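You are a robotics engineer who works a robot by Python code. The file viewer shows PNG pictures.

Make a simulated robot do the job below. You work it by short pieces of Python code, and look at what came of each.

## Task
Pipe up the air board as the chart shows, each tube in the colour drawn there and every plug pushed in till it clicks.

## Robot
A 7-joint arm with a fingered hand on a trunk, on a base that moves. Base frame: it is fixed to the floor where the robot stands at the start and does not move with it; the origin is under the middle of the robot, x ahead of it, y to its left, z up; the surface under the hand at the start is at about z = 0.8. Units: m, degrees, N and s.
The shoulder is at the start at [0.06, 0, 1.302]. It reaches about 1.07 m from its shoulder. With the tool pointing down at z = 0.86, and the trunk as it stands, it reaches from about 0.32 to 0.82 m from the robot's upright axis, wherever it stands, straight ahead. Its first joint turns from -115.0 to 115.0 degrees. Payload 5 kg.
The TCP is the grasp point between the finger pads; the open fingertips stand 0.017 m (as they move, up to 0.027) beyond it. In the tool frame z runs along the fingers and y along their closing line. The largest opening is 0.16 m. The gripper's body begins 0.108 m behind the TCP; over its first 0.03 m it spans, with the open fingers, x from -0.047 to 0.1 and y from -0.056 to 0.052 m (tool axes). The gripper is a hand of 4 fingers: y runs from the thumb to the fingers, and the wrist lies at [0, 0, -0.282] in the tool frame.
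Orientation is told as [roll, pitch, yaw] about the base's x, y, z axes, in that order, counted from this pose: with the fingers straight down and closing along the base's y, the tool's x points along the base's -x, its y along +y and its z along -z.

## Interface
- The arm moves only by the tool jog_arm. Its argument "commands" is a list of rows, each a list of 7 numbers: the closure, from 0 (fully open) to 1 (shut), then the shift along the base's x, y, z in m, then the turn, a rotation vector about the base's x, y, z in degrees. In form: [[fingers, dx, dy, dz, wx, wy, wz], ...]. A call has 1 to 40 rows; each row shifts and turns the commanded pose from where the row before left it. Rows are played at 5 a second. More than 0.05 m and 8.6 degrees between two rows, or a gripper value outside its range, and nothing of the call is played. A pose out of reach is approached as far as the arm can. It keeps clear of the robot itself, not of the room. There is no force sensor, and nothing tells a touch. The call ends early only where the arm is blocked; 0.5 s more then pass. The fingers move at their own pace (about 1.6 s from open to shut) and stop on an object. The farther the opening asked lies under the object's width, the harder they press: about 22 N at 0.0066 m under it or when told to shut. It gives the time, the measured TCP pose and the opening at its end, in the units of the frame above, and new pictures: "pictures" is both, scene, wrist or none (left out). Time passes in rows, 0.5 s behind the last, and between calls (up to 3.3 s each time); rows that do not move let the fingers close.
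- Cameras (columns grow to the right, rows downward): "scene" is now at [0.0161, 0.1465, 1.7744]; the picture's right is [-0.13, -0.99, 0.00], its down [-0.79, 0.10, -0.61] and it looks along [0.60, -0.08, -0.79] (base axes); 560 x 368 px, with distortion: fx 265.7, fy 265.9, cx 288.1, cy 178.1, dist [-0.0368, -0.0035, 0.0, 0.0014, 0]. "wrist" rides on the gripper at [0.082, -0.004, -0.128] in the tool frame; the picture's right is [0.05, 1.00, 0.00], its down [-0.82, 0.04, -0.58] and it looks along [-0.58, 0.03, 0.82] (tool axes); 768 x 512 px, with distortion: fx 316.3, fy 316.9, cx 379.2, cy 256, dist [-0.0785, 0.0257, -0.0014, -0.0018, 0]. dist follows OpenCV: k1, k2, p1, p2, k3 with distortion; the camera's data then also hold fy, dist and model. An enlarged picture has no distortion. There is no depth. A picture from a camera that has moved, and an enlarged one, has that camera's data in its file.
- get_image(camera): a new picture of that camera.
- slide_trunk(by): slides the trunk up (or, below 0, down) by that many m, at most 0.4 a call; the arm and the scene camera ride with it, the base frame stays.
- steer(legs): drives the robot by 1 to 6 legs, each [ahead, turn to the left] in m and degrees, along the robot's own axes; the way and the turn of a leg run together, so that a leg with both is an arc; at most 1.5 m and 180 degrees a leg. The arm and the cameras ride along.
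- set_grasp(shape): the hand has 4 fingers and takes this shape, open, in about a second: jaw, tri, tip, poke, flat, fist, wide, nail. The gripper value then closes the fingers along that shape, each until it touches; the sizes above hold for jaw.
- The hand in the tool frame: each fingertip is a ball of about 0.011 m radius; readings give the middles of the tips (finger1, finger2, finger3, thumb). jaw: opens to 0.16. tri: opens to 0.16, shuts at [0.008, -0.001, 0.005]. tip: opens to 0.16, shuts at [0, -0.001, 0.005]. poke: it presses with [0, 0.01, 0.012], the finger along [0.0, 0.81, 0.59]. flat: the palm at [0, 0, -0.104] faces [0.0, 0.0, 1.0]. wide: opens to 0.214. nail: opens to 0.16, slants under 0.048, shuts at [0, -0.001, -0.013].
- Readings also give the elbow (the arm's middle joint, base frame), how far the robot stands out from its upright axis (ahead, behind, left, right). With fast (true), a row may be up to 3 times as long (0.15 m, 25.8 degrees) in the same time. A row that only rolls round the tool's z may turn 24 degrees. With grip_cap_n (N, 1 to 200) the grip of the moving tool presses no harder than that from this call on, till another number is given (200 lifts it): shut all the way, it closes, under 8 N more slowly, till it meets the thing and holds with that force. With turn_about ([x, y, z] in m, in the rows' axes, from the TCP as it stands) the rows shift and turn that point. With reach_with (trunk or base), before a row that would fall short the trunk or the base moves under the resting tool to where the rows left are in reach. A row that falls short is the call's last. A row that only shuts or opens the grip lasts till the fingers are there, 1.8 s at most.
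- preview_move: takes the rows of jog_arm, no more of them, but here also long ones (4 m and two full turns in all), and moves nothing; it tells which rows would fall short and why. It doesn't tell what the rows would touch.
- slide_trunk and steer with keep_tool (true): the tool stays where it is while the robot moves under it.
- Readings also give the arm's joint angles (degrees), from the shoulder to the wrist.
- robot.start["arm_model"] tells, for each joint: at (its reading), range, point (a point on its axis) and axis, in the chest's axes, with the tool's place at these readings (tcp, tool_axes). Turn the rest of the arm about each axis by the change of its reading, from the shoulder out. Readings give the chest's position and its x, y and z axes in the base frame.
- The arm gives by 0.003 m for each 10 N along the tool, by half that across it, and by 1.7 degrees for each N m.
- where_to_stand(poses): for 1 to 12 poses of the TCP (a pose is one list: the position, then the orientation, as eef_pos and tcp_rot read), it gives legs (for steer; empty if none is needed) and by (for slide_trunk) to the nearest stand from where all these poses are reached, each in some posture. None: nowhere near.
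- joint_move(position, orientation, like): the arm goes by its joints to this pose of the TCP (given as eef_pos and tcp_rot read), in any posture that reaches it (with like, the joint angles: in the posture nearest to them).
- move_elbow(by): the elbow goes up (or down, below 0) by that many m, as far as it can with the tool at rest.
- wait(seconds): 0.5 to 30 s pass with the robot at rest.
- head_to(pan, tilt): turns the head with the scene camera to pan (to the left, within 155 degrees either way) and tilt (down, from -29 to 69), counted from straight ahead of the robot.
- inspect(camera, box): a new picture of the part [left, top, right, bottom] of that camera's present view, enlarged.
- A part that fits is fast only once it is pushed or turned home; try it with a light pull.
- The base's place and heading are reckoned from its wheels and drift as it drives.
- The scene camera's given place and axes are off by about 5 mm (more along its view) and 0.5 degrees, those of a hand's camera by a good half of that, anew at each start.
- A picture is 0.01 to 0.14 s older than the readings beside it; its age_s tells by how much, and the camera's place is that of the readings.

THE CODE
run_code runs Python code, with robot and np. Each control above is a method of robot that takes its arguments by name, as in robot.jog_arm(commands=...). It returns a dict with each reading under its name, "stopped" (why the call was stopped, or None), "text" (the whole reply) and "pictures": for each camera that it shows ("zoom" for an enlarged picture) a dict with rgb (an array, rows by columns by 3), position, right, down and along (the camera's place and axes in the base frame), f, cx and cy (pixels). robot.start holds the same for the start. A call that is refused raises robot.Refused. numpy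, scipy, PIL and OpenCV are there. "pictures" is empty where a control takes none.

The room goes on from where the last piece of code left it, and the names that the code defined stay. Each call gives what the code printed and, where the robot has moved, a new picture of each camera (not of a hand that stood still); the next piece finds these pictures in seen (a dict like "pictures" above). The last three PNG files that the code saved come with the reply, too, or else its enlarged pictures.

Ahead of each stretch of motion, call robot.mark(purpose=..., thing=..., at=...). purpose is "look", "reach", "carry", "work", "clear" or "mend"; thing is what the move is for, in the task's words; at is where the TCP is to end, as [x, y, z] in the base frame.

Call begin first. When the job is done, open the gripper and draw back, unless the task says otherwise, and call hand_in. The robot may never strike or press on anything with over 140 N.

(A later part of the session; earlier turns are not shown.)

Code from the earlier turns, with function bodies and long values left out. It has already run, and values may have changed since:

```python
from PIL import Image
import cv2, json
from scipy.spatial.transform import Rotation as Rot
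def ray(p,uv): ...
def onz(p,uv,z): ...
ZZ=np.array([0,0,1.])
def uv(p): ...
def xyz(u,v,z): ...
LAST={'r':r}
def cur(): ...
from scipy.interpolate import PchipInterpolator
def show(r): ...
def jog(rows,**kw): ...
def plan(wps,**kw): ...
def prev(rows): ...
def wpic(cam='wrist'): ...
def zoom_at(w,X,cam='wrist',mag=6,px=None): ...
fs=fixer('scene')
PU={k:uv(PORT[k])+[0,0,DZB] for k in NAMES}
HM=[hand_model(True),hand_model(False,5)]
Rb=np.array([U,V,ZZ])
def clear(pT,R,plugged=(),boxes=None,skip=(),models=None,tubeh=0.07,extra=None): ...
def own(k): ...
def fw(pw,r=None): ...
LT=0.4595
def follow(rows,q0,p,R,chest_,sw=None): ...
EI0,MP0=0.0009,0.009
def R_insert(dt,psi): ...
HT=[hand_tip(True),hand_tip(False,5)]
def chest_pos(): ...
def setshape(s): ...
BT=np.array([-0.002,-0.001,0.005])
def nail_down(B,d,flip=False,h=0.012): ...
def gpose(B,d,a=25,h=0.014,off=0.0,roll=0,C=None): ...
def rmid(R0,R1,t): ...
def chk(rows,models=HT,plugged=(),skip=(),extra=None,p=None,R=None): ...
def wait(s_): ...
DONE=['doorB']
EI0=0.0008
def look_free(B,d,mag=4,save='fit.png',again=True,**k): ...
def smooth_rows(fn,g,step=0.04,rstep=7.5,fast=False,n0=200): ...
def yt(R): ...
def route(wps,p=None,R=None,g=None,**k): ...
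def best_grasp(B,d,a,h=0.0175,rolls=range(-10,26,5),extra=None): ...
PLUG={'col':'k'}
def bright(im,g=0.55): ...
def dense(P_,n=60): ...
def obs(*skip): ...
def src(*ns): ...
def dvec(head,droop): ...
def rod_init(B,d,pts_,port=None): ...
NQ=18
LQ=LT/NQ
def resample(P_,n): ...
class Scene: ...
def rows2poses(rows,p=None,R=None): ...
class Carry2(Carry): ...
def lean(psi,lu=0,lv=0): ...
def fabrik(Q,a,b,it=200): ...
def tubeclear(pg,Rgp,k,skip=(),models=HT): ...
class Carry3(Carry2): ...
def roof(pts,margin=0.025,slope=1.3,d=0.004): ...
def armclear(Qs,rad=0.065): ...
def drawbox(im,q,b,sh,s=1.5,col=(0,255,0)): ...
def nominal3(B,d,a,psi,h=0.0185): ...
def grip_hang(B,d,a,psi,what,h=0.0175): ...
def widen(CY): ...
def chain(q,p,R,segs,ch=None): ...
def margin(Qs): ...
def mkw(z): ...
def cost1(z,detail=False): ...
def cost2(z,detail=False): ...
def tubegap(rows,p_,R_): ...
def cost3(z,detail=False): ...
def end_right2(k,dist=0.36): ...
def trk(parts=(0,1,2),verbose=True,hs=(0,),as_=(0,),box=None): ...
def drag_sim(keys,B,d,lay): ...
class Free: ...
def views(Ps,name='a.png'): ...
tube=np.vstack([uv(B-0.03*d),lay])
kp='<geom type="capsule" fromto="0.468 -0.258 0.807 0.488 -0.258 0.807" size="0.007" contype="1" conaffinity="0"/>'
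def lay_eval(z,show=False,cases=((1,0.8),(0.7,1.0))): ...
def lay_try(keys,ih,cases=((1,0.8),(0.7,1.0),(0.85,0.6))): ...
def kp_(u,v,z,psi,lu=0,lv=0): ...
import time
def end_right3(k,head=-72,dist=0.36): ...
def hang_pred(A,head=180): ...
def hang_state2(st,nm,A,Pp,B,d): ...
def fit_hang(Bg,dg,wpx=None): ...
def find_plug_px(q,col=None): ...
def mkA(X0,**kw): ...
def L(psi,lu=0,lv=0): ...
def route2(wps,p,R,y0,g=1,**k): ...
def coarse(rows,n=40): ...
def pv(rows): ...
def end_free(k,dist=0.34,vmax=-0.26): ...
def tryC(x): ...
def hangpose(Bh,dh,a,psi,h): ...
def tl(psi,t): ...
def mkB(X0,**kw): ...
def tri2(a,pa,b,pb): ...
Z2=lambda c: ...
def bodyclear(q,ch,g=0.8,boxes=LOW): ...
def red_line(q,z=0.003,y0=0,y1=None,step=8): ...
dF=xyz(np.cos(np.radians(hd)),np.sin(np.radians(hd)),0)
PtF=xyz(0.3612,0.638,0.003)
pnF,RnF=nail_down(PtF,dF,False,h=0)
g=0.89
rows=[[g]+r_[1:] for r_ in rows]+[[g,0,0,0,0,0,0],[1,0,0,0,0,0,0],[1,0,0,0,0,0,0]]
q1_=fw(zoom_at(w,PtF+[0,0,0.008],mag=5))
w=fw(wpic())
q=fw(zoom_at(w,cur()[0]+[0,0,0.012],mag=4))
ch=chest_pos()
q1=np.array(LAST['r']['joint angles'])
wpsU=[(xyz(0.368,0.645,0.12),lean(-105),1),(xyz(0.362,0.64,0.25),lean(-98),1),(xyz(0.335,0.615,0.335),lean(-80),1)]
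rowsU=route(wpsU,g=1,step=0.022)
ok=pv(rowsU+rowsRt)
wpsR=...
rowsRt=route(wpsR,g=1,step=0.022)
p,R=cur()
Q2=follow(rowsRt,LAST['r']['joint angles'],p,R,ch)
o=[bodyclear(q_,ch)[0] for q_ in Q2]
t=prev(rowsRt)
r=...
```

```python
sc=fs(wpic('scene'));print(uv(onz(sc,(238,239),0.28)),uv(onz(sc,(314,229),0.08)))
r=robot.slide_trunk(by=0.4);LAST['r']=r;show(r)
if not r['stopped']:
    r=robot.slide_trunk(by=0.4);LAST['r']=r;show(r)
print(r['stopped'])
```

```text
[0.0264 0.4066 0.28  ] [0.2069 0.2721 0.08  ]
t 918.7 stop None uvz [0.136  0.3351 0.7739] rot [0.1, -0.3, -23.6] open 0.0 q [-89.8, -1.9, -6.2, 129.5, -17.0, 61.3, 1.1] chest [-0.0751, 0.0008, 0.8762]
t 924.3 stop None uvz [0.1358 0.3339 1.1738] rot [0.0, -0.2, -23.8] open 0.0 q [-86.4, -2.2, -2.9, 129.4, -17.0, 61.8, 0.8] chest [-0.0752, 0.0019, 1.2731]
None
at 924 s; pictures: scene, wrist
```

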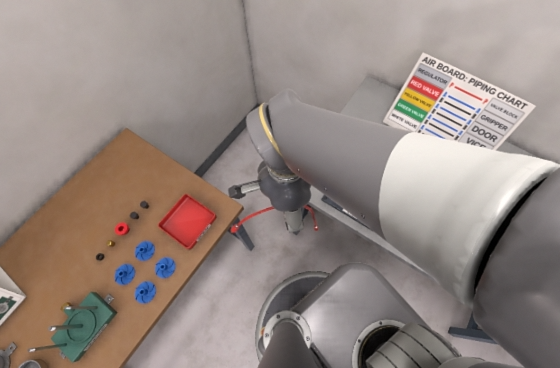

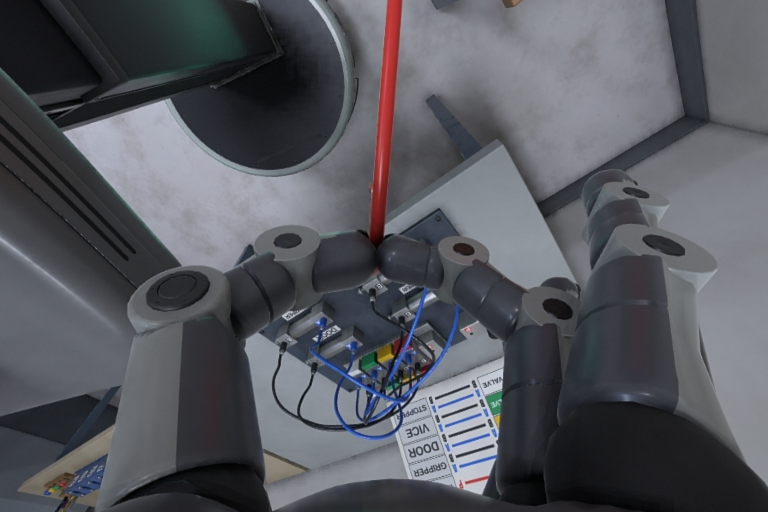

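```python
PLUG['col']='r'
# refit the last arch from the pictures taken on the way out
def insR(dt,psi): return Rb.T@Rot.from_rotvec([0,0,psi],degrees=True).as_matrix()@Rb@R_insert(dt,0)
a_=np.radians(23);dt0=np.array([np.sin(a_),0,np.cos(a_)]);Bt0=BT+0.0168*dt0
for kk,rg in (('P',range(-160,-59,10)),('reg',range(-140,-49,10))):
  for psi in rg:
    Rk=insR(dt0,psi);o=[]
    for hz in (0,0.023):
        pk=xyz(*PU[kk])+[0,0,hz]-Rk@Bt0;c=clear(uv(pk),Rk,DONE+(['P'] if kk=='reg' else []),skip=own(kk),models=HT[:1],tubeh=0.03);o.append((round(c[0]*1e3),c[1:],tuple(tubeclear(pk,Rk,kk,models=HT[:1]))))
    print(kk,psi,[(a,c,round(b[0]*1e3),b[1]) for a,c,b in o])
def drape(A,head,mu=0.7,settle=3.):
    P=PU[A];hd=np.array([np.cos(np.radians(head)),np.sin(np.radians(head)),0]);te=(0.447-P[1])/hd[1] if head<135 else (P[0]-0.305)/-hd[0]
    pts=np.array([P+[0,0,0.03],P+0.015*hd+[0,0,0.07],P+0.08*hd+[0,0,0.095],P+0.6*te*hd+[0,0,0.02],P+te*hd+[0,0,0.805-P[2]],P+(te+0.06)*hd+[0,0,0.77-P[2]]])
    S=Scene({'r':(A,None,fabrik(resample(dense(pts,100),NQ),pts[0],pts[-1]) )},np.array([0.,-0.6,1.3]),Rb@lean(0),settle=settle,mu=mu);b,dd=S.plug('r');print(A,head,b.round(3),'head %.0f droop %.0f'%(np.degrees(np.arctan2(dd[1],dd[0])),np.degrees(np.arcsin(-dd[2]))),S.pts('r')[::3].round(2).tolist());return S
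for h_ in (95,105,115): drape('P',h_)
for h_ in (130,152): drape('reg',h_)
```

```text
P -160 [(-9, ('f3', 'plug yelB'), -3, 'gripB'), (11, ('f1', 'bcap'), -9, 'doorB')]
P -150 [(-4, ('f3', 'plug yelB'), 5, 'gripB'), (12, ('f3', 'plug yelB'), 1, 'doorB')]
P -140 [(7, ('f3', 'bcap'), 14, 'gripB'), (22, ('f3', 'plug yelB'), 19, 'doorB')]
P -130 [(10, ('f3', 'bcap'), 24, 'gripB'), (30, ('f2', 'plug redB'), 27, 'gripB')]
P -120 [(17, ('f2', 'valves'), 31, 'gripB'), (32, ('f2', 'bcap'), 26, 'grnB')]
P -110 [(20, ('f2', 'valves'), 26, 'grnB'), (33, ('f2', 'bcap'), 15, 'grnB')]
P -100 [(22, ('f2', 'valves'), 18, 'grnB'), (34, ('f2', 'bcap'), 5, 'grnB')]
P -90 [(24, ('thumb', 'valves'), 11, 'grnB'), (36, ('f2', 'bcap'), -3, 'grnB')]
P -80 [(22, ('thumb', 'valves'), 6, 'grnB'), (37, ('thumb', 'plug redA'), -4, 'grnB')]
P -70 [(20, ('thumb', 'valves'), 0, 'grnB'), (34, ('thumb', 'plug redA'), -10, 'grnB')]
P -60 [(17, ('thumb', 'valves'), -4, 'grnB'), (31, ('thumb', 'plug redA'), -14, 'grnB')]
reg -140 [(-9, ('thumb', 'knob'), 51, 'gripB'), (7, ('thumb', 'knob'), 52, 'gripB')]
reg -130 [(-6, ('thumb', 'knob'), 66, 'gripB'), (8, ('thumb', 'knob'), 67, 'gripB')]
reg -120 [(-3, ('thumb', 'knob'), 71, 'whtA'), (10, ('thumb', 'knob'), 73, 'whtA')]
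reg -110 [(2, ('thumb', 'knob'), 61, 'whtA'), (12, ('thumb', 'knob'), 64, 'whtA')]
reg -100 [(4, ('thumb', 'knob'), 53, 'whtA'), (15, ('thumb', 'knob'), 55, 'whtA')]
reg -90 [(8, ('thumb', 'knob'), 47, 'whtA'), (18, ('thumb', 'knob'), 47, 'whtA')]
reg -80 [(6, ('f2', 'knob'), 44, 'whtA'), (16, ('f2', 'knob'), 41, 'whtA')]
reg -70 [(1, ('f2', 'knob'), 40, 'whtA'), (13, ('f2', 'knob'), 38, 'whtA')]
reg -60 [(-1, ('f2', 'knob'), 40, 'whtA'), (10, ('f2', 'knob'), 33, 'whtA')]
reg -50 [(-6, ('f2', 'knob'), 40, 'whtA'), (8, ('f2', 'knob'), 32, 'whtA')]
P 95 [0.559 0.502 0.722] head 95 droop 60 [[0.59, 0.12, 0.89], [0.59, 0.17, 0.94], [0.58, 0.25, 0.93], [0.58, 0.32, 0.89], [0.57, 0.38, 0.86], [0.56, 0.44, 0.81], [0.56, 0.49, 0.75]]
P 105 [0.495 0.502 0.73 ] head 104 droop 56 [[0.59, 0.12, 0.89], [0.58, 0.17, 0.94], [0.56, 0.24, 0.93], [0.54, 0.31, 0.89], [0.53, 0.38, 0.86], [0.51, 0.44, 0.81], [0.5, 0.49, 0.75]]
P 115 [0.437 0.493 0.751] head 113 droop 49 [[0.59, 0.12, 0.89], [0.57, 0.17, 0.94], [0.54, 0.24, 0.93], [0.52, 0.3, 0.9], [0.49, 0.36, 0.87], [0.47, 0.42, 0.83], [0.44, 0.47, 0.77]]
reg 130 [0.439 0.494 0.659] head 119 droop 76 [[0.6, 0.21, 0.89], [0.57, 0.26, 0.94], [0.53, 0.33, 0.92], [0.5, 0.38, 0.88], [0.47, 0.43, 0.83], [0.45, 0.47, 0.76], [0.44, 0.49, 0.69]]
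reg 152 [0.256 0.392 0.723] head 152 droop 59 [[0.6, 0.21, 0.89], [0.55, 0.24, 0.94], [0.48, 0.27, 0.93], [0.42, 0.3, 0.89], [0.36, 0.34, 0.86], [0.31, 0.36, 0.81], [0.27, 0.38, 0.75]]
at 924 s; pictures: none, as the robot has not moved
```

```python
for Bu,hd_,dr in (((0.559,0.502,0.722),95,60),((0.495,0.502,0.73),104,56),((0.437,0.493,0.751),113,49),((0.41,0.485,0.77),118,40)):
    Bx=xyz(*Bu);dx=dvec(hd_-180,dr);print(Bu)
    for a in (22,28):
        o=[]
        for ro in range(-60,61,10):
            pg_,Rg_=gpose(Bx,dx,a,roll=ro);o.append('%d:%d(%d)'%(ro,round(clear(uv(pg_),Rg_,models=HT)[0]*1e3),yt(Rg_)[1]-18))
        print(' ',a,' '.join(o))
```

```text
(0.559, 0.502, 0.722)
  22 -60:-28(-139) -50:-25(-130) -40:-23(-121) -30:-28(-112) -20:-20(-103) -10:-10(-94) 0:0(-85) 10:9(-75) 20:0(-66) 30:-10(-57) 40:-17(-48) 50:-21(-39) 60:-29(-30)
  28 -60:-27(-138) -50:-23(-129) -40:-26(-120) -30:-23(-111) -20:-15(-102) -10:-3(-93) 0:7(-85) 10:15(-76) 20:5(-67) 30:-5(-58) 40:-13(-49) 50:-16(-40) 60:-24(-31)
(0.495, 0.502, 0.73)
  22 -60:-27(-130) -50:-23(-120) -40:-26(-111) -30:-21(-102) -20:-13(-93) -10:-3(-84) 0:5(-76) 10:-4(-67) 20:-14(-58) 30:-17(-49) 40:-24(-40) 50:-25(-31) 60:-30(-21)
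  28 -60:-26(-128) -50:-24(-119) -40:-25(-110) -30:-19(-101) -20:-6(-93) -10:4(-84) 0:12(-76) 10:1(-67) 20:-9(-58) 30:-17(-50) 40:-20(-41) 50:-25(-32) 60:-31(-23)
(0.437, 0.493, 0.751)
  22 -60:-27(-120) -50:-28(-110) -40:-26(-101) -30:-20(-93) -20:-12(-84) -10:-4(-75) 0:-4(-67) 10:-11(-58) 20:-17(-49) 30:-24(-40) 40:-29(-32) 50:-30(-23) 60:-28(-13)
  28 -60:-29(-118) -50:-29(-109) -40:-23(-100) -30:-16(-92) -20:-7(-83) -10:2(-75) 0:0(-67) 10:-9(-58) 20:-16(-50) 30:-23(-41) 40:-29(-33) 50:-29(-24) 60:-27(-15)
(0.41, 0.485, 0.77)
  22 -60:-28(-113) -50:-29(-104) -40:-27(-95) -30:-20(-87) -20:-11(-78) -10:-3(-70) 0:-8(-62) 10:-13(-53) 20:-18(-45) 30:-20(-36) 40:-24(-28) 50:-29(-19) 60:-29(-10)
  28 -60:-26(-111) -50:-26(-102) -40:-26(-94) -30:-15(-85) -20:-7(-77) -10:-2(-69) 0:-6(-62) 10:-11(-54) 20:-16(-46) 30:-20(-38) 40:-23(-29) 50:-29(-21) 60:-30(-12)
at 924 s; pictures: none, as the robot has not moved
```

```python
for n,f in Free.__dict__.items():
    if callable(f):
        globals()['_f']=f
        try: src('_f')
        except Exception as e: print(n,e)
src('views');print(np.shape(tube),kp,EI0,MP0,LT,LQ);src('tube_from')
```

```text
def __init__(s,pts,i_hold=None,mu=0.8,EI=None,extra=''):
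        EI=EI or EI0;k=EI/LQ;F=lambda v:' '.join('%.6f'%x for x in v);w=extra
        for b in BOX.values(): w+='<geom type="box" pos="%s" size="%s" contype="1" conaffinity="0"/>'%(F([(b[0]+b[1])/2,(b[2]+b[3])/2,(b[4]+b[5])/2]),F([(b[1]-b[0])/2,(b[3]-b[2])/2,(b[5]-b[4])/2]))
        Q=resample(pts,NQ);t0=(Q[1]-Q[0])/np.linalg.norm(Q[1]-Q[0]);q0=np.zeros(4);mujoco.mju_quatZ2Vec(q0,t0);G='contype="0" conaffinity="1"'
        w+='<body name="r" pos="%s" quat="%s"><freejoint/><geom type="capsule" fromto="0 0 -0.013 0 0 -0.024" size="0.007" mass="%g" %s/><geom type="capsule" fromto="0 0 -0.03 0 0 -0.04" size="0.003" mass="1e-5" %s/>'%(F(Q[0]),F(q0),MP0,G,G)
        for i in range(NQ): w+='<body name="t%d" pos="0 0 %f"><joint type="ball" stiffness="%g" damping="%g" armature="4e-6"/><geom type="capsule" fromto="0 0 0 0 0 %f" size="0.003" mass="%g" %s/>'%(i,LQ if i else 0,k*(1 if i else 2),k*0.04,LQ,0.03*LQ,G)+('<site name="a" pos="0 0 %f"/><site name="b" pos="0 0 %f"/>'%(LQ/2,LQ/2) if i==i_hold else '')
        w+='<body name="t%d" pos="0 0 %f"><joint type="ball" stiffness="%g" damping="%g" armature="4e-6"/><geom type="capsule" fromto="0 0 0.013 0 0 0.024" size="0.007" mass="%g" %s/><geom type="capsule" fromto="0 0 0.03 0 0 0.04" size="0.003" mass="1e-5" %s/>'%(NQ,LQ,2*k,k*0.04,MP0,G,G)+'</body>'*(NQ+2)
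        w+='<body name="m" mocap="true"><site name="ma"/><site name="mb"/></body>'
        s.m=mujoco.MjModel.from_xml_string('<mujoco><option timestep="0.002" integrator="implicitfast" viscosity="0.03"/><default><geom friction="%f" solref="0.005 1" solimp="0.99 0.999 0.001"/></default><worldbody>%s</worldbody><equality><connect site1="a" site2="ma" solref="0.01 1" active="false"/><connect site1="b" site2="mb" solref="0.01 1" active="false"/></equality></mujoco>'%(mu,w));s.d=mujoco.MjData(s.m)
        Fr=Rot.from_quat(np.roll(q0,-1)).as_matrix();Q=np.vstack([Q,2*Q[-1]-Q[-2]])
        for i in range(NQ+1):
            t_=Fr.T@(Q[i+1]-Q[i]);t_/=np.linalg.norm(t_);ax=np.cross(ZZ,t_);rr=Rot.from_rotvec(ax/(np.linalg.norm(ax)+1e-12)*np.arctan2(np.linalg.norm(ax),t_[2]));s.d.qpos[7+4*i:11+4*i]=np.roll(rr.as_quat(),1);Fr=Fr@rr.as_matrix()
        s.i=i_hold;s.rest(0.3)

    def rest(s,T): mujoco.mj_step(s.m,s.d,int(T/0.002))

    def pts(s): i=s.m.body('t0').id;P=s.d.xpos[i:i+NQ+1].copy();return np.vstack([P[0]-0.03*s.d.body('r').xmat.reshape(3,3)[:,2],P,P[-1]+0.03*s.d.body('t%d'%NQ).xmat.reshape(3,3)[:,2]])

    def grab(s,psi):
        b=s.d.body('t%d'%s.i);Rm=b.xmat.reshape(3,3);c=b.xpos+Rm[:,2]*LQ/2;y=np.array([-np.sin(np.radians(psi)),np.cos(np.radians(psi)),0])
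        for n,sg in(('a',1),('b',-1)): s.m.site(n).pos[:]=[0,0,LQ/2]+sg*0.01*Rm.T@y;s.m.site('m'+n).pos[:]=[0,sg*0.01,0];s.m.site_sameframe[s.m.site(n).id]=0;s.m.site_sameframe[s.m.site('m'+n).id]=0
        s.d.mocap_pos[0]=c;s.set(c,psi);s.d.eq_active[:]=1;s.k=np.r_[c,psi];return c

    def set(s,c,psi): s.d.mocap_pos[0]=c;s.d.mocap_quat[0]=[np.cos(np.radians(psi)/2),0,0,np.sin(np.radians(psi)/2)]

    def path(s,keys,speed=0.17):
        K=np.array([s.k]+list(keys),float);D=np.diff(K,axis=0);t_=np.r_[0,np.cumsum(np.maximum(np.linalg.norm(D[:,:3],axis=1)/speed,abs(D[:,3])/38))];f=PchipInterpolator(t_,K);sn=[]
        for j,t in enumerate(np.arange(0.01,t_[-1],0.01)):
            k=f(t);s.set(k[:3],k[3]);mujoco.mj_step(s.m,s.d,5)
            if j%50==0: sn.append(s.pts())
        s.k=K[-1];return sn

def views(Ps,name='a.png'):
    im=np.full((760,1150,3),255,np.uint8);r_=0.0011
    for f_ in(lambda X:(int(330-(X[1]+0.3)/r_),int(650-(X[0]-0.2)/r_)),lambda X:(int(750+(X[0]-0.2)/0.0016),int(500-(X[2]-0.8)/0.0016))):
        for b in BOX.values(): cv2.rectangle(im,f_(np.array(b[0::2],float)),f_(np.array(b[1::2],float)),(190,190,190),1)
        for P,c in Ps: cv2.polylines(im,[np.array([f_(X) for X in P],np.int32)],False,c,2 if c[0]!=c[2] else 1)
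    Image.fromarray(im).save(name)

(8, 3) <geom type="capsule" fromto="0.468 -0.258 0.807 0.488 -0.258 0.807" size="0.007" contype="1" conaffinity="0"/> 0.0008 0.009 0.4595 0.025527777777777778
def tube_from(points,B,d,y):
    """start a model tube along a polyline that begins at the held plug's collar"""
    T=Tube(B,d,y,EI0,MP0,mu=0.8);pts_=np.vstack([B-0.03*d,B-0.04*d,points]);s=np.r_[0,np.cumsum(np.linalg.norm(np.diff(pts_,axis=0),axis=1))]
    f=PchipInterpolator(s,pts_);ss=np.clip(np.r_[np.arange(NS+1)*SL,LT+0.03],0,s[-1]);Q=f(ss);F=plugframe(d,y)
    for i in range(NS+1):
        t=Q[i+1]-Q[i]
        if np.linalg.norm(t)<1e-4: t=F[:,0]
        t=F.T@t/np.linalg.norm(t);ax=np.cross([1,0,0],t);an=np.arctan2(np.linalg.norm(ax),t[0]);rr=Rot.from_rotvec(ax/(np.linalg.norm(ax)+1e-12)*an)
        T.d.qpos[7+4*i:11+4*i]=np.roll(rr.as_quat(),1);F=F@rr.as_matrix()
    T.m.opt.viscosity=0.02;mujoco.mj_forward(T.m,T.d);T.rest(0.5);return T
at 924 s; pictures: none, as the robot has not moved
```

```python
def lay2(keys,ih=6,cases=((1,0.8),(0.75,1.0),(1.25,0.6))):
    Ps=[]
    for (e,mu),col in zip(cases,((255,0,0),(0,0,255),(0,160,0))):
        T=Free(np.array([[0.35,-0.5,0.805],[0.81,-0.5,0.805]]),ih,mu,EI0*e);T.m.opt.iterations=15;T.m.opt.jacobian=1;T.grab(0);T.path([(0.5,-0.5,1.2,0),(0.3,-0.4,1.2,-60),keys[0]],speed=0.3);T.rest(1.5)
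        if e==1: print('hang',(T.pts()[[0,-1]]-np.array(keys[0][:3])).round(3))
        sn=T.path(keys[1:]);T.rest(0.4);P1=T.pts();T.d.eq_active[:]=0;T.rest(1.0);P=T.pts();hd=np.degrees(np.arctan2(P[4,1]-P[0,1],P[4,0]-P[0,0]));dr=np.degrees(np.arcsin((P[1,2]-P[0,2])/0.03))
        print(P1[0].round(3),P[[0,6,12,-1]].round(3).tolist(),round(hd),round(dr));Ps+=[(s_,(170,170,170)) for s_ in sn]*(e==1)+[(P,col)]
    views(Ps)
keysR=[(0.27,-0.2,1.18,-62),(0.40,-0.35,1.17,-35),(0.56,-0.395,1.13,-8),(0.56,-0.395,1.07,0),(0.46,-0.39,0.97,0),(0.405,-0.385,0.88,0),(0.408,-0.385,0.812,0)]
lay2(keysR)
```

```text
hang [[-0.067  0.123 -0.115]
 [ 0.033 -0.065 -0.296]]
[ 0.356 -0.391  0.806] [[0.313, -0.386, 0.808], [0.423, -0.274, 0.803], [0.57, -0.256, 0.803], [0.732, -0.383, 0.808]] 49 -3
[ 0.374 -0.391  0.806] [[0.367, -0.373, 0.808], [0.42, -0.228, 0.803], [0.562, -0.217, 0.803], [0.684, -0.383, 0.808]] 77 -3
[ 0.223 -0.405  0.765] [[0.224, -0.396, 0.759], [0.369, -0.391, 0.814], [0.522, -0.393, 0.804], [0.729, -0.42, 0.808]] 2 33
at 924 s; pictures: a.png
```

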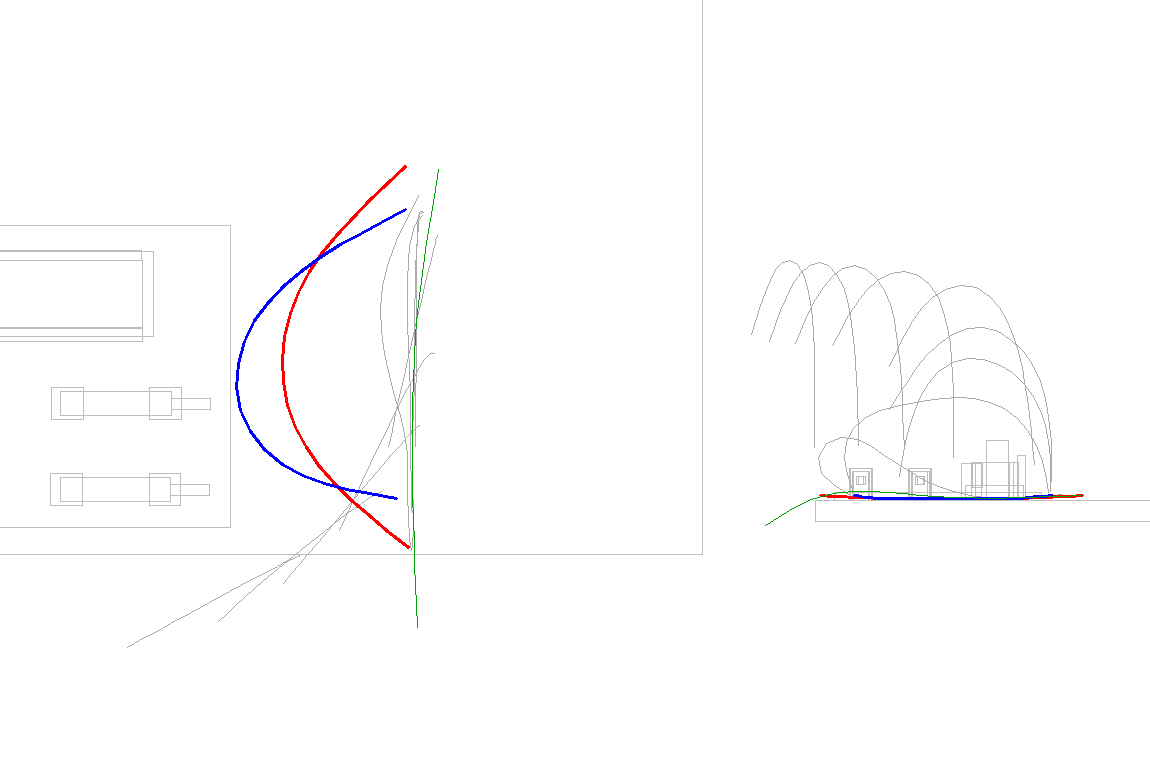

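```python
keysR=[(0.27,-0.2,1.18,-62),(0.42,-0.35,1.17,-35),(0.60,-0.395,1.13,-8),(0.59,-0.395,1.085,0),(0.45,-0.39,1.02,0),(0.345,-0.385,0.94,0),(0.35,-0.385,0.865,0),(0.395,-0.385,0.812,0)]
lay2(keysR)
```

```text
hang [[-0.067  0.123 -0.115]
 [ 0.033 -0.065 -0.296]]
[ 0.221 -0.385  0.74 ] [[0.223, -0.384, 0.738], [0.355, -0.385, 0.814], [0.508, -0.387, 0.805], [0.716, -0.398, 0.808]] 0 44
[ 0.228 -0.385  0.733] [[0.239, -0.398, 0.683], [0.32, -0.409, 0.813], [0.47, -0.415, 0.813], [0.678, -0.405, 0.808]] -9 70
[ 0.216 -0.385  0.746] [[0.218, -0.383, 0.743], [0.355, -0.386, 0.814], [0.508, -0.393, 0.805], [0.716, -0.413, 0.808]] -1 39
at 924 s; pictures: a.png
```

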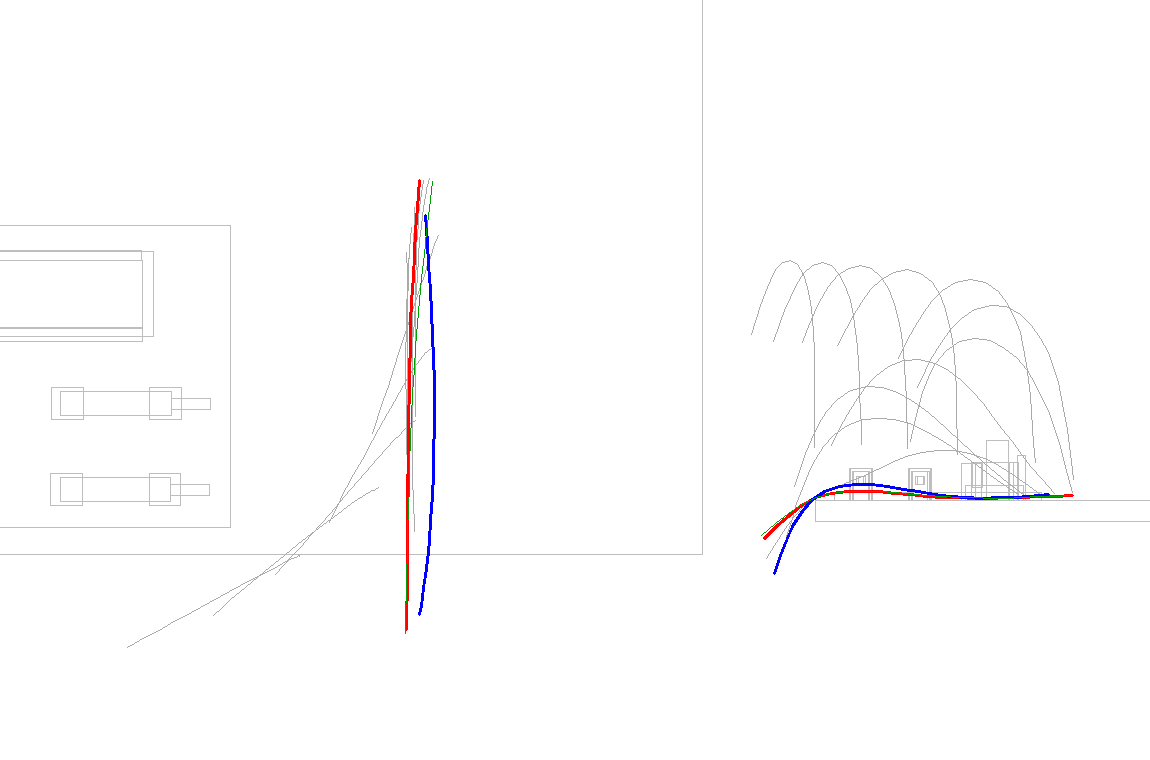

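```python
def kq(u,v,z,psi,lu=0,lv=0): 
    R_=lean(psi,lu,lv);return (xyz(u,v,z)+0.003*R_[:,2],R_,1)
keysR=[(0.195,0.2,1.18,-62,-4,0),(0.235,0.02,1.185,-72,-6,0),(0.28,-0.19,1.18,-66,-4,0),(0.42,-0.35,1.17,-38,4,-4),(0.60,-0.395,1.135,-8,14,-6)]
keysR2=[(0.59,-0.395,1.085,0,12,-5),(0.45,-0.39,1.02,0,4,-2),(0.35,-0.385,0.94,0,0,0),(0.358,-0.385,0.865,0,0,0),(0.41,-0.385,0.811,0,0,0)]
p,R=cur();ch=chest_pos()
rows1=route([kq(*k_) for k_ in keysR],g=1,step=0.032);pp,RR=kq(*keysR[-1])[:2];rows2=route([kq(*k_) for k_ in keysR2],p=pp,R=RR,g=1,step=0.03)
ok=pv(rows1+rows2);chk(rows1+rows2,models=HM,extra=obs())
Q2=follow(rows1+rows2,LAST['r']['joint angles'],p,R,ch);print(Q2[::6].round(0));armclear(Q2)
T_=obs();o=[]
for p_,R_ in rows2poses(rows1,p,R):
    hd_=-R_[:,0]*[1,1,0];hd_/=np.linalg.norm(hd_);C=np.array([p_+hd_*a+[0,0,b] for a,b in ((0.04,-0.02),(0.075,-0.08),(0.09,-0.15),(0.095,-0.22),(0.1,-0.3))]);o.append(round(np.linalg.norm(C[:,None]-T_[None],axis=2).min()*1e3))
print(o,len(rows1))
if ok and min(o)>50:
    robot.mark(purpose='mend',thing='red tube: lay it on the table with a plug over the front edge',at=list(map(float,kq(*keysR2[-1])[0])))
    r=jog(rows1,grip_cap_n=8)
    r=robot.head_to(pan=-18,tilt=52);LAST['r']=r
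```

```text
49 every row is in reach
295 268 245 227 212 188 168 155 148 148 143 142 147 147 149 154 154 156 160 167 175 183 191 198 202 206 211 217 224 232 237 227 207 189 173 162 154 150 147 141 140 137 130 101 72 44 20 2 -5 ('f1', 'table')
[[ -85.   -4.   -4.  131.  -17.   62.    1.    1.]
 [ -70.  -16.  -21.  140.  -22.   69.   -8.    1.]
 [ -51.  -17.  -38.  139.  -32.   72.  -35.    1.]
 [ -46.    7.  -66.  123.  -12.   66.  -87.    1.]
 [ -15.   30.  -48.   98.    9.   66. -132.    1.]
 [  -3.   46.  -33.   73.   16.   64. -152.    1.]
 [   0.   46.  -30.   88.   16.   56. -165.    1.]
 [   9.   45.  -26.  105.   20.   43. -172.    1.]
 [  10.   64.  -20.   90.   26.   37. -168.    1.]]
 arm 473 469 451 436 422 412 405 397 389 383 381 381 383 387 390 392 395 398 402 407 412 417 421 423 418 413 408 403 398 391 386 378 362 351 348 345 344 340 334 329 324 318 308 292 276 262 247 232 224 | elbow [ 0.3  -0.18  1.41] wrist [ 0.41 -0.38  1.09]
[167, 162, 161, 147, 137, 117, 103, 96, 99, 109, 118, 104, 98, 103, 115, 132, 152, 172, 193, 215, 238, 260, 272, 283, 290, 300, 311, 324, 339, 343, 345] 31
t 931.6 stop None uvz [ 0.6016 -0.3943  1.1326] rot [-3.8, -14.6, 10.4] open 0.0 q [-0.6, 45.4, -28.6, 72.6, 12.4, 63.0, -149.8] chest [-0.0753, 0.0016, 1.2765]
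at 934 s; pictures: scene, wrist
```

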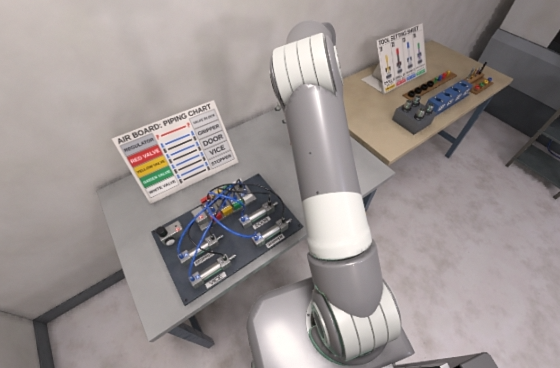

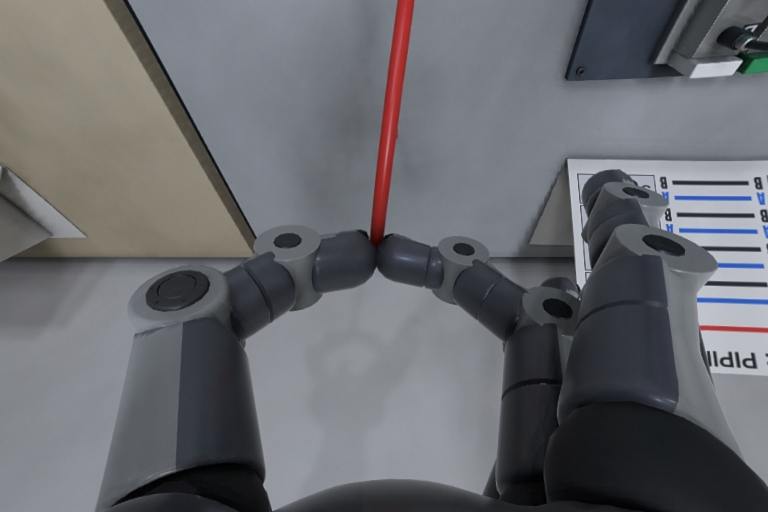

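```python
print(LAST['r']['fingertips'])
keysR2=[(0.59,-0.395,1.085,-5,12,-5),(0.45,-0.39,1.02,-4,4,-2),(0.35,-0.385,0.94,-4,0,0),(0.358,-0.385,0.87,-4,0,0),(0.408,-0.386,0.824,-4,0,0)]
rows2=route([kq(*k_) for k_ in keysR2],g=1,step=0.028);t=prev(rows2)
if 'every row' in t: r=jog(rows2,grip_cap_n=8)
z=robot.inspect(camera='scene',box=[240,110,420,260])['pictures']['zoom'];Image.fromarray(bright(z['rgb'],0.8)).save('s.png')
```

```text
[[0.0299, 0.1, 0.0027], [0.0, 0.0089, -0.0109], [-0.0302, 0.1004, 0.003], [-0.0002, -0.0119, -0.013]]
19 rows: every row is in reach
fingertips at the last pose, as now bent (base frame): [[0.453, -0.152, 0.818], [0.504, -0.233, 0.832], [0.511, -0.137, 0.818], [0.51, -0.254, 0.834]]
t 937.7 stop None uvz [ 0.4076 -0.3858  0.8208] rot [0.1, 0.1, 14.0] open 0.0 q [18.5, 61.0, -8.5, 91.3, 6.9, 33.5, -148.8] chest [-0.0754, 0.0014, 1.2767]
at 938 s; pictures: scene, wrist, s.png
```

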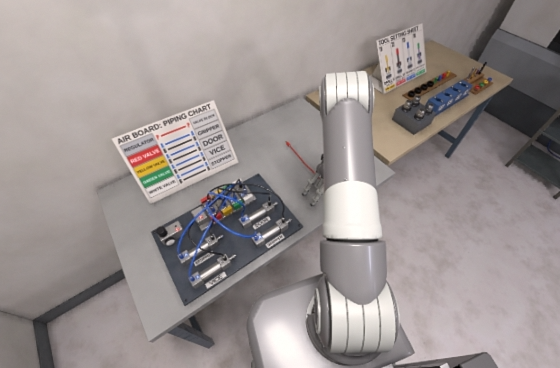

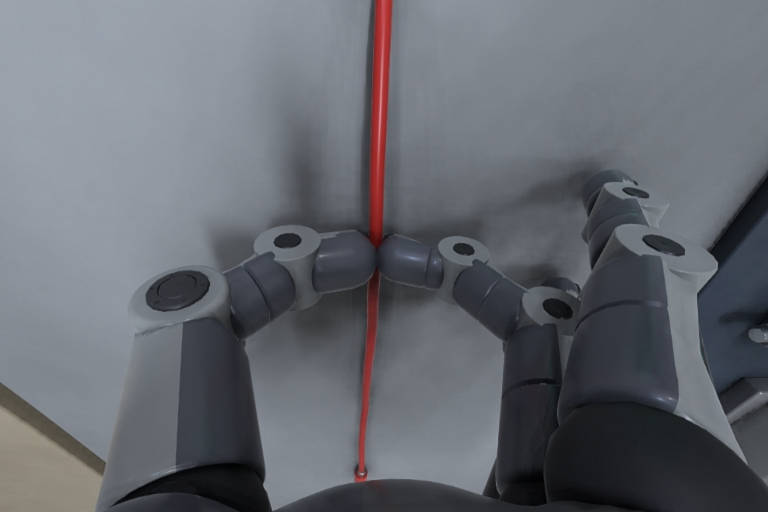

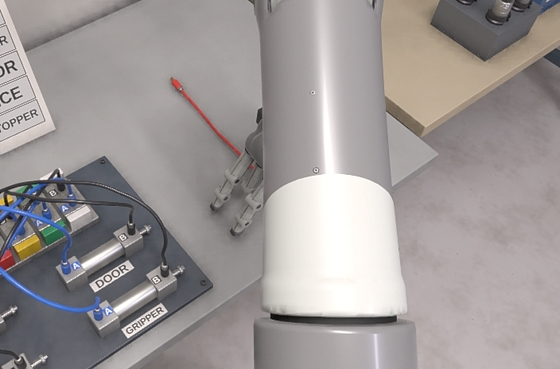

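```python
zz=fs(z);Bf=uv(onz(zz,(172,79.5),0.807));over=0.5195-(Bf[0]-0.305)-0.003;print(Bf,over)
if 0.07<over<0.115:
    p,R=cur();pe=xyz(0.212,-0.372,0.795);Re=lean(-4)
    robot.mark(purpose='reach',thing='red plug over the front edge',at=list(map(float,pe)))
    rows=[[0.8,0,0,0,0,0,0]]+route([(xyz(0.37,-0.383,0.835),Re,0.75),(xyz(0.275,-0.377,0.832),Re,0.65),(pe,Re,0.6)],g=0.8,step=0.028)
    t=prev(rows)
    if 'every row' in t:
        r=jog(rows,grip_cap_n=12);setshape('tip');wait(0.5)
```

```text
[ 0.7511 -0.415   0.807 ] 0.07039650874801501
10 rows: every row is in reach
fingertips at the last pose, as now bent (base frame): [[0.263, -0.199, 0.792], [0.314, -0.28, 0.806], [0.321, -0.184, 0.792], [0.319, -0.301, 0.808]]
t 941.0 stop None uvz [ 0.2128 -0.3697  0.7933] rot [-0.1, 0.0, 14.0] open 0.0626 q [41.0, 56.1, -0.1, 115.6, -1.3, 9.5, -148.5] chest [-0.0755, 0.0012, 1.2766]
at 942 s; pictures: scene, wrist
```

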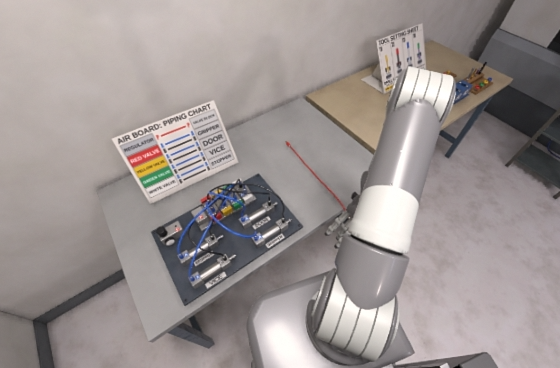

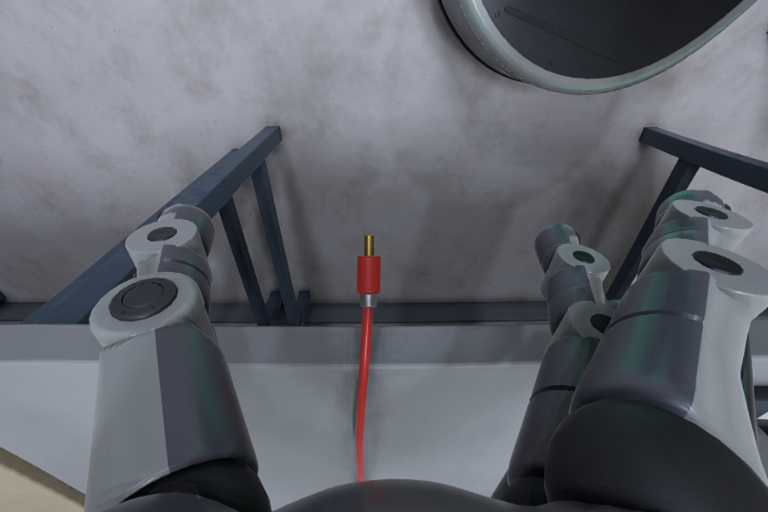

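```python
w=fw(wpic());o,dd=ray(w,(369,257));Bg=o+dd*(316.3*0.014/24.0);print(uv(Bg))
res=look_free(Bg,dvec(-6,27),mag=5)
B,d,q,s=res
for a in (20,23,26,29): best_grasp(B,d,a,rolls=range(0,41,5))
```

```text
[ 0.2403 -0.3752  0.7685]
score 147 B [ 0.2421 -0.3754  0.7648] yaw 15.9 droop 35.5
a 20 [(np.float64(-13.5), 0), (np.float64(-8.2), 5), (np.float64(-2.7), 10), (np.float64(-0.2), 15), (np.float64(-5.0), 20), (np.float64(-9.8), 25), (np.float64(-14.5), 30), (np.float64(-18.1), 35), (np.float64(-20.2), 40)]
a 23 [(np.float64(-12.8), 0), (np.float64(-6.7), 5), (np.float64(-1.0), 10), (np.float64(2.0), 15), (np.float64(-3.1), 20), (np.float64(-7.9), 25), (np.float64(-12.7), 30), (np.float64(-16.0), 35), (np.float64(-19.3), 40)]
a 26 [(np.float64(-10.6), 0), (np.float64(-4.5), 5), (np.float64(-0.4), 10), (np.float64(4.7), 15), (np.float64(-1.2), 20), (np.float64(-6.1), 25), (np.float64(-10.4), 30), (np.float64(-13.9), 35), (np.float64(-17.2), 40)]
a 29 [(np.float64(-8.6), 0), (np.float64(-3.7), 5), (np.float64(1.4), 10), (np.float64(7.1), 15), (np.float64(1.3), 20), (np.float64(-4.5), 25), (np.float64(-8.1), 30), (np.float64(-11.6), 35), (np.float64(-15.0), 40)]
at 942 s; pictures: fit.png
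```

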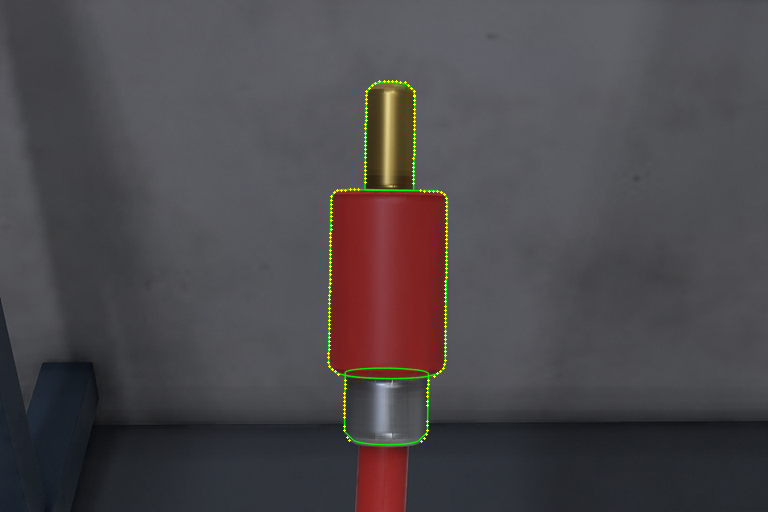

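```python
print('edge',[uv(onz(w,c,0.8)).round(4).tolist() for c in ((300,364),(430,362),(480,361))])
ro=best_grasp(B,d,26,rolls=range(11,19));pg,Rgp=gpose(B,d,26,h=0.0175,roll=ro);p,R=cur()
rws=route([(0.45*p+0.55*pg+0.006*Rgp[:,0],rmid(R,Rgp,0.4),0.7),(pg,Rgp,0.86)],step=0.022,rstep=6.5);prev(rws);chk(rws)
qg=follow(rws,LAST['r']['joint angles'],p,R,chest_pos())[-1];print(qg.round(0))
lay=np.array([[0.303,-0.378,0.802],[0.35,-0.381,0.81],[0.45,-0.39,0.805],[0.6,-0.40,0.803],[0.751,-0.415,0.807]])
X0=rod_init(uv(B),Rb@d,lay)[0];Bt0=Rgp.T@(B-pg);dt0=Rgp.T@d
def end_left(X): return np.maximum(0.48-X[:,-1,1],0)*500+np.maximum(0.43-X[:,-1,0],0)*300
CY=widen(Carry2('P',X0,48,-138,K=8,psir=(-140,-132),endcost=end_left,wsoft=4.,Bt=Bt0,dt=dt0,p=pg,R=Rgp,q0=qg[:7]));CY.wcross=0;CY.gates=[(44,np.array([0.592,0.15,0.905]),0.015)]
keysP=[(0.15,-0.30,0.79,17,64,25),(0.13,-0.12,0.85,44,44,35),(0.15,0.08,0.90,52,19,20),(0.20,0.27,0.93,48,-13,-15),(0.32,0.41,0.96,15,-42,-70),(0.47,0.42,0.98,-24,-34,-120),(0.56,0.30,0.97,-25,-17,-138),(0.59,0.17,0.92,-10,-7,-138)]
x=CY.line(keysP);t0=time.time();CY.show(x);print(time.time()-t0)
```

```text
edge [[0.2982, -0.4194, 0.8], [0.2975, -0.3392, 0.8], [0.2977, -0.3082, 0.8]]
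a 26 [(np.float64(0.7), 11), (np.float64(2.0), 12), (np.float64(3.3), 13), (np.float64(4.6), 14), (np.float64(4.7), 15), (np.float64(3.5), 16), (np.float64(2.3), 17), (np.float64(1.1), 18)]
7 rows: every row is in reach
fingertips at the last pose, as now bent (base frame): [[0.293, -0.184, 0.835], [0.319, -0.201, 0.795], [0.339, -0.156, 0.808], [0.396, -0.364, 0.759]]
40 34 27 21 14 9 4 ('thumb', 'table')
[  19.   72.  -12.   83.  -20.   60. -157.    1.]
{'rate': 336.8, 'len': 12.8, 'joints': 70804.3, 'rigid': 0.0, 'soft': 0.0, 'hinge': 210.3, 'other': 199.9, 'hand': 0.0, 'cross': 0.0, 'end': 0.0, 'psi': 0.0}
hinge 8 8 7 7 6 6 6 6 6 6 5 5 4 4 4 4 5 5 6 8 10 12 12 18 15 20 24 23 14 7 4 2 0 -1 -2 -2 -3 -4 -5 -7 -9 -9 -10 -10 -10 -10 -11 -11 -9 -9 -9 -9
other -3 -4 -4 -4 -4 -5 -6 -7 -8 -10 -11 -11 -12 -13 -13 -14 -14 -15 -15 -16 -18 -17 -17 -21 -18 -24 -26 -27 -25 -24 -25 -25 -25 -25 -25 -25 -27 -29 -28 -28 -32 -29 -30 -28 -26 -26 -27 -27 -22 -22 -22 -22
rigid 14 27 40 37 40 49 50 50 50 50 50 50 50 50 50 50 50 50 50 50 50 50 50 50 50 50 50 50 50 50 50 50 50 50 50 50 50 50 50 50 50 50 42 32 25 19 14 11
soft 35 35 35 35 35 35 35 35 35 35 35 35 35 35 35 35 35 35 35 35 35 35 35 35 35 35 35 35 35 35 35 35 35 35 35 35 35 35 35 35 35 35 28 23 24 24 24 23
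tube-hand 31 31 31 31 31 31 31 32 32 33 33 33 34 34 34 34 34 35 35 35 36 37 36 38 38 45 48 46 40 38 38 38 37 37 37 37 38 38 38 38 39 38 38 37 37 37 37 37
tube-tube 50 50 50 50 50 50 50 50 50 50 50 50 50 50 50 50 50 50 50 50 50 50 50 50 50 50 50 50 50 50 50 50 50 50 50 50 50 50 50 50 50 50 50 50 50 50 50 50 50 50 50 50
q min [  20.   63. -107.   15.  -80. -143. -204.] max [300. 144.  26. 163.  36.  82. -36.] end [ 300.   98.  -86.   51.  -65. -121. -100.] psi -138 length 1.44 end [0.465 0.491 0.707]
[[   0.15   -0.3     0.79   17.     64.     25.  ]
 [   0.13   -0.12    0.85   44.     44.     35.  ]
 [   0.15    0.08    0.9    52.     19.     20.  ]
 [   0.2     0.27    0.93   48.    -13.    -15.  ]
 [   0.32    0.41    0.96   15.    -42.    -70.  ]
 [   0.47    0.42    0.98  -24.    -34.   -120.  ]
 [   0.56    0.3     0.97  -25.    -17.   -138.  ]
 [   0.59    0.17    0.92  -10.     -7.   -138.  ]]
cost 71564.2
0.45903778076171875
at 942 s; pictures: scene, wrist, a.png
```

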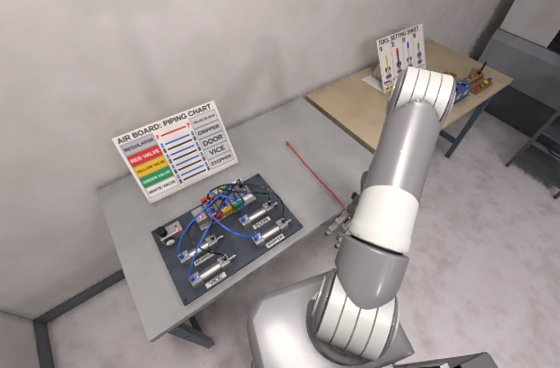

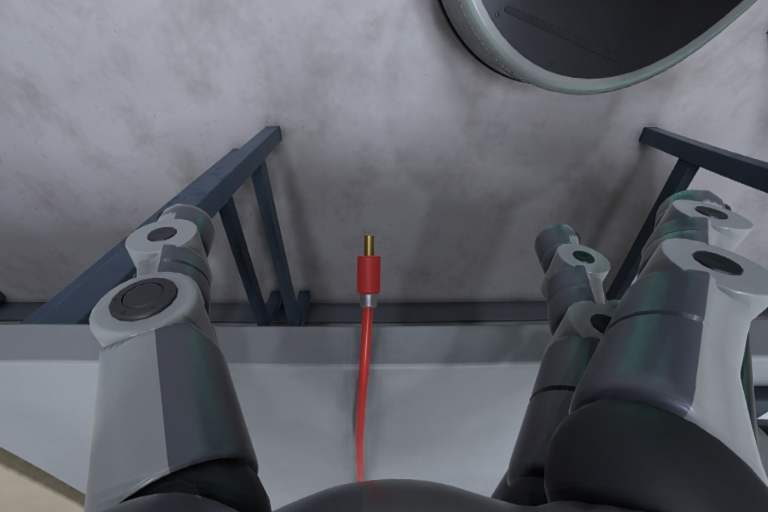

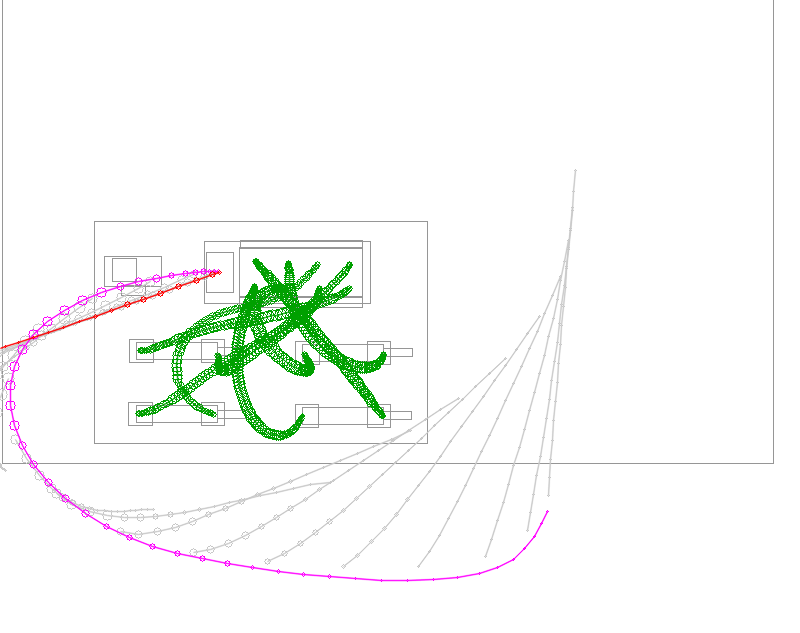

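```python
q=fw(robot.inspect(camera='wrist',box=[284,300,476,428])['pictures']['zoom']);Image.fromarray(bright(q['rgb'],0.9)).save('z.png')
g_=q['rgb'].astype(float).mean(2)
for xx in (60,200,560,700):
    pr=cv2.GaussianBlur(g_[:,xx-25:xx+25].mean(1),(0,0),1.5).ravel();gr=np.diff(pr);ys=np.argsort(-gr[:330]);pk_=[]
    for y in ys:
        if all(abs(y-a)>12 for a in pk_): pk_.append(y)
        if len(pk_)==2: break
    pk_=sorted(pk_);print(xx,pk_,uv(onz(q,(xx,pk_[0]+0.5),0.765)).round(4),uv(onz(q,(xx,pk_[1]+0.5),0.8)).round(4))
print(LAST['r']['robot x, y, heading'])
def tailpath(keys,Bt,dt,p,R,step=0.033,rstep=6.5,hd0=None):
    """keys: (u,v,z of the plug, heading and tilt of its tail, psi); returns rows"""
    RI=Rb@R_insert(dt,0);d=Rb@R@dt;ax=np.cross(-ZZ,d);n_=np.linalg.norm(ax);sw=ax/max(n_,1e-9)*np.arccos(np.clip(-d[2],-1,1));Rz=Rot.from_rotvec(-sw).as_matrix()@Rb@R@RI.T
    ps=np.degrees(np.arctan2(Rz[1,0],Rz[0,0]));ps+=360*np.round((keys[0][5]-ps)/360);h0=np.degrees(np.arctan2(-d[1],-d[0]));h0+=360*np.round((keys[0][3]-h0)/360)
    K=np.array([np.r_[uv(p+R@Bt),h0,np.degrees(np.linalg.norm(sw)),ps]]+list(keys),float);D=np.diff(K,axis=0)
    t_=np.r_[0,np.cumsum(np.maximum(np.linalg.norm(D[:,:3],axis=1)/step,np.hypot(D[:,5],D[:,4])/rstep)+0.2)];f=PchipInterpolator(t_/t_[-1],K)
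    def pose(s):
        k_=f(s);h=np.radians(k_[3]);Ru=Rot.from_rotvec([-k_[4]*np.sin(h),k_[4]*np.cos(h),0],degrees=True).as_matrix()@Rot.from_rotvec([0,0,k_[5]],degrees=True).as_matrix()@RI
        return Rb.T@(k_[:3]-Ru@Bt),Rb.T@Ru
    return smooth_rows(pose,lambda s:1.,step=step,rstep=rstep)
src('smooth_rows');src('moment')
```

```text
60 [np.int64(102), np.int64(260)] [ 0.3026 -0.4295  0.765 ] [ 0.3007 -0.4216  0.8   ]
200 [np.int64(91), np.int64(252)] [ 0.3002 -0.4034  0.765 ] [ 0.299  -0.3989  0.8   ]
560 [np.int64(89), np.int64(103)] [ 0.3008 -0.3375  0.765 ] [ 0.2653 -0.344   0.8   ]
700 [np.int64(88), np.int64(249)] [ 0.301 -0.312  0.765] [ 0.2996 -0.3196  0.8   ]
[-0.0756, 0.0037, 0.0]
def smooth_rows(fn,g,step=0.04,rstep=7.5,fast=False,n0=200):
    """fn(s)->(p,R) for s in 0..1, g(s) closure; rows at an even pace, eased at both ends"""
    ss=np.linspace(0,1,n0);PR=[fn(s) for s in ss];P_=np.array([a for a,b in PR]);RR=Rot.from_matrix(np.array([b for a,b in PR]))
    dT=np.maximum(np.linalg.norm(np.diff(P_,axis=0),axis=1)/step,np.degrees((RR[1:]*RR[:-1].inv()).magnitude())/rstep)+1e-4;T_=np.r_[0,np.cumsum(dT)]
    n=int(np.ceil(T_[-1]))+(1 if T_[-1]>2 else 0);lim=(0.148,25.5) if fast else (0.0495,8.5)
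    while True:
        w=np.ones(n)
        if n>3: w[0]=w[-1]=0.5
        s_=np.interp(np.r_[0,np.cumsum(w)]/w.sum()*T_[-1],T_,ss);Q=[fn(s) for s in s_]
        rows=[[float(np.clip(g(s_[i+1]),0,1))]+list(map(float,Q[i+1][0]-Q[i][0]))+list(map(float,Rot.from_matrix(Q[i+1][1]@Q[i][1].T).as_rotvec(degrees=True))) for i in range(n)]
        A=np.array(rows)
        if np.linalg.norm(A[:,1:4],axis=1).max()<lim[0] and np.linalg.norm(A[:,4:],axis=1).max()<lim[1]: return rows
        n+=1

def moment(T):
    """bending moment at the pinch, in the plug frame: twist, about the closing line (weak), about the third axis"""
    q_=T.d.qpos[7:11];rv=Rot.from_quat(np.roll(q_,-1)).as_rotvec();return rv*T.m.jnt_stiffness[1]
at 942 s; pictures: z.png
```

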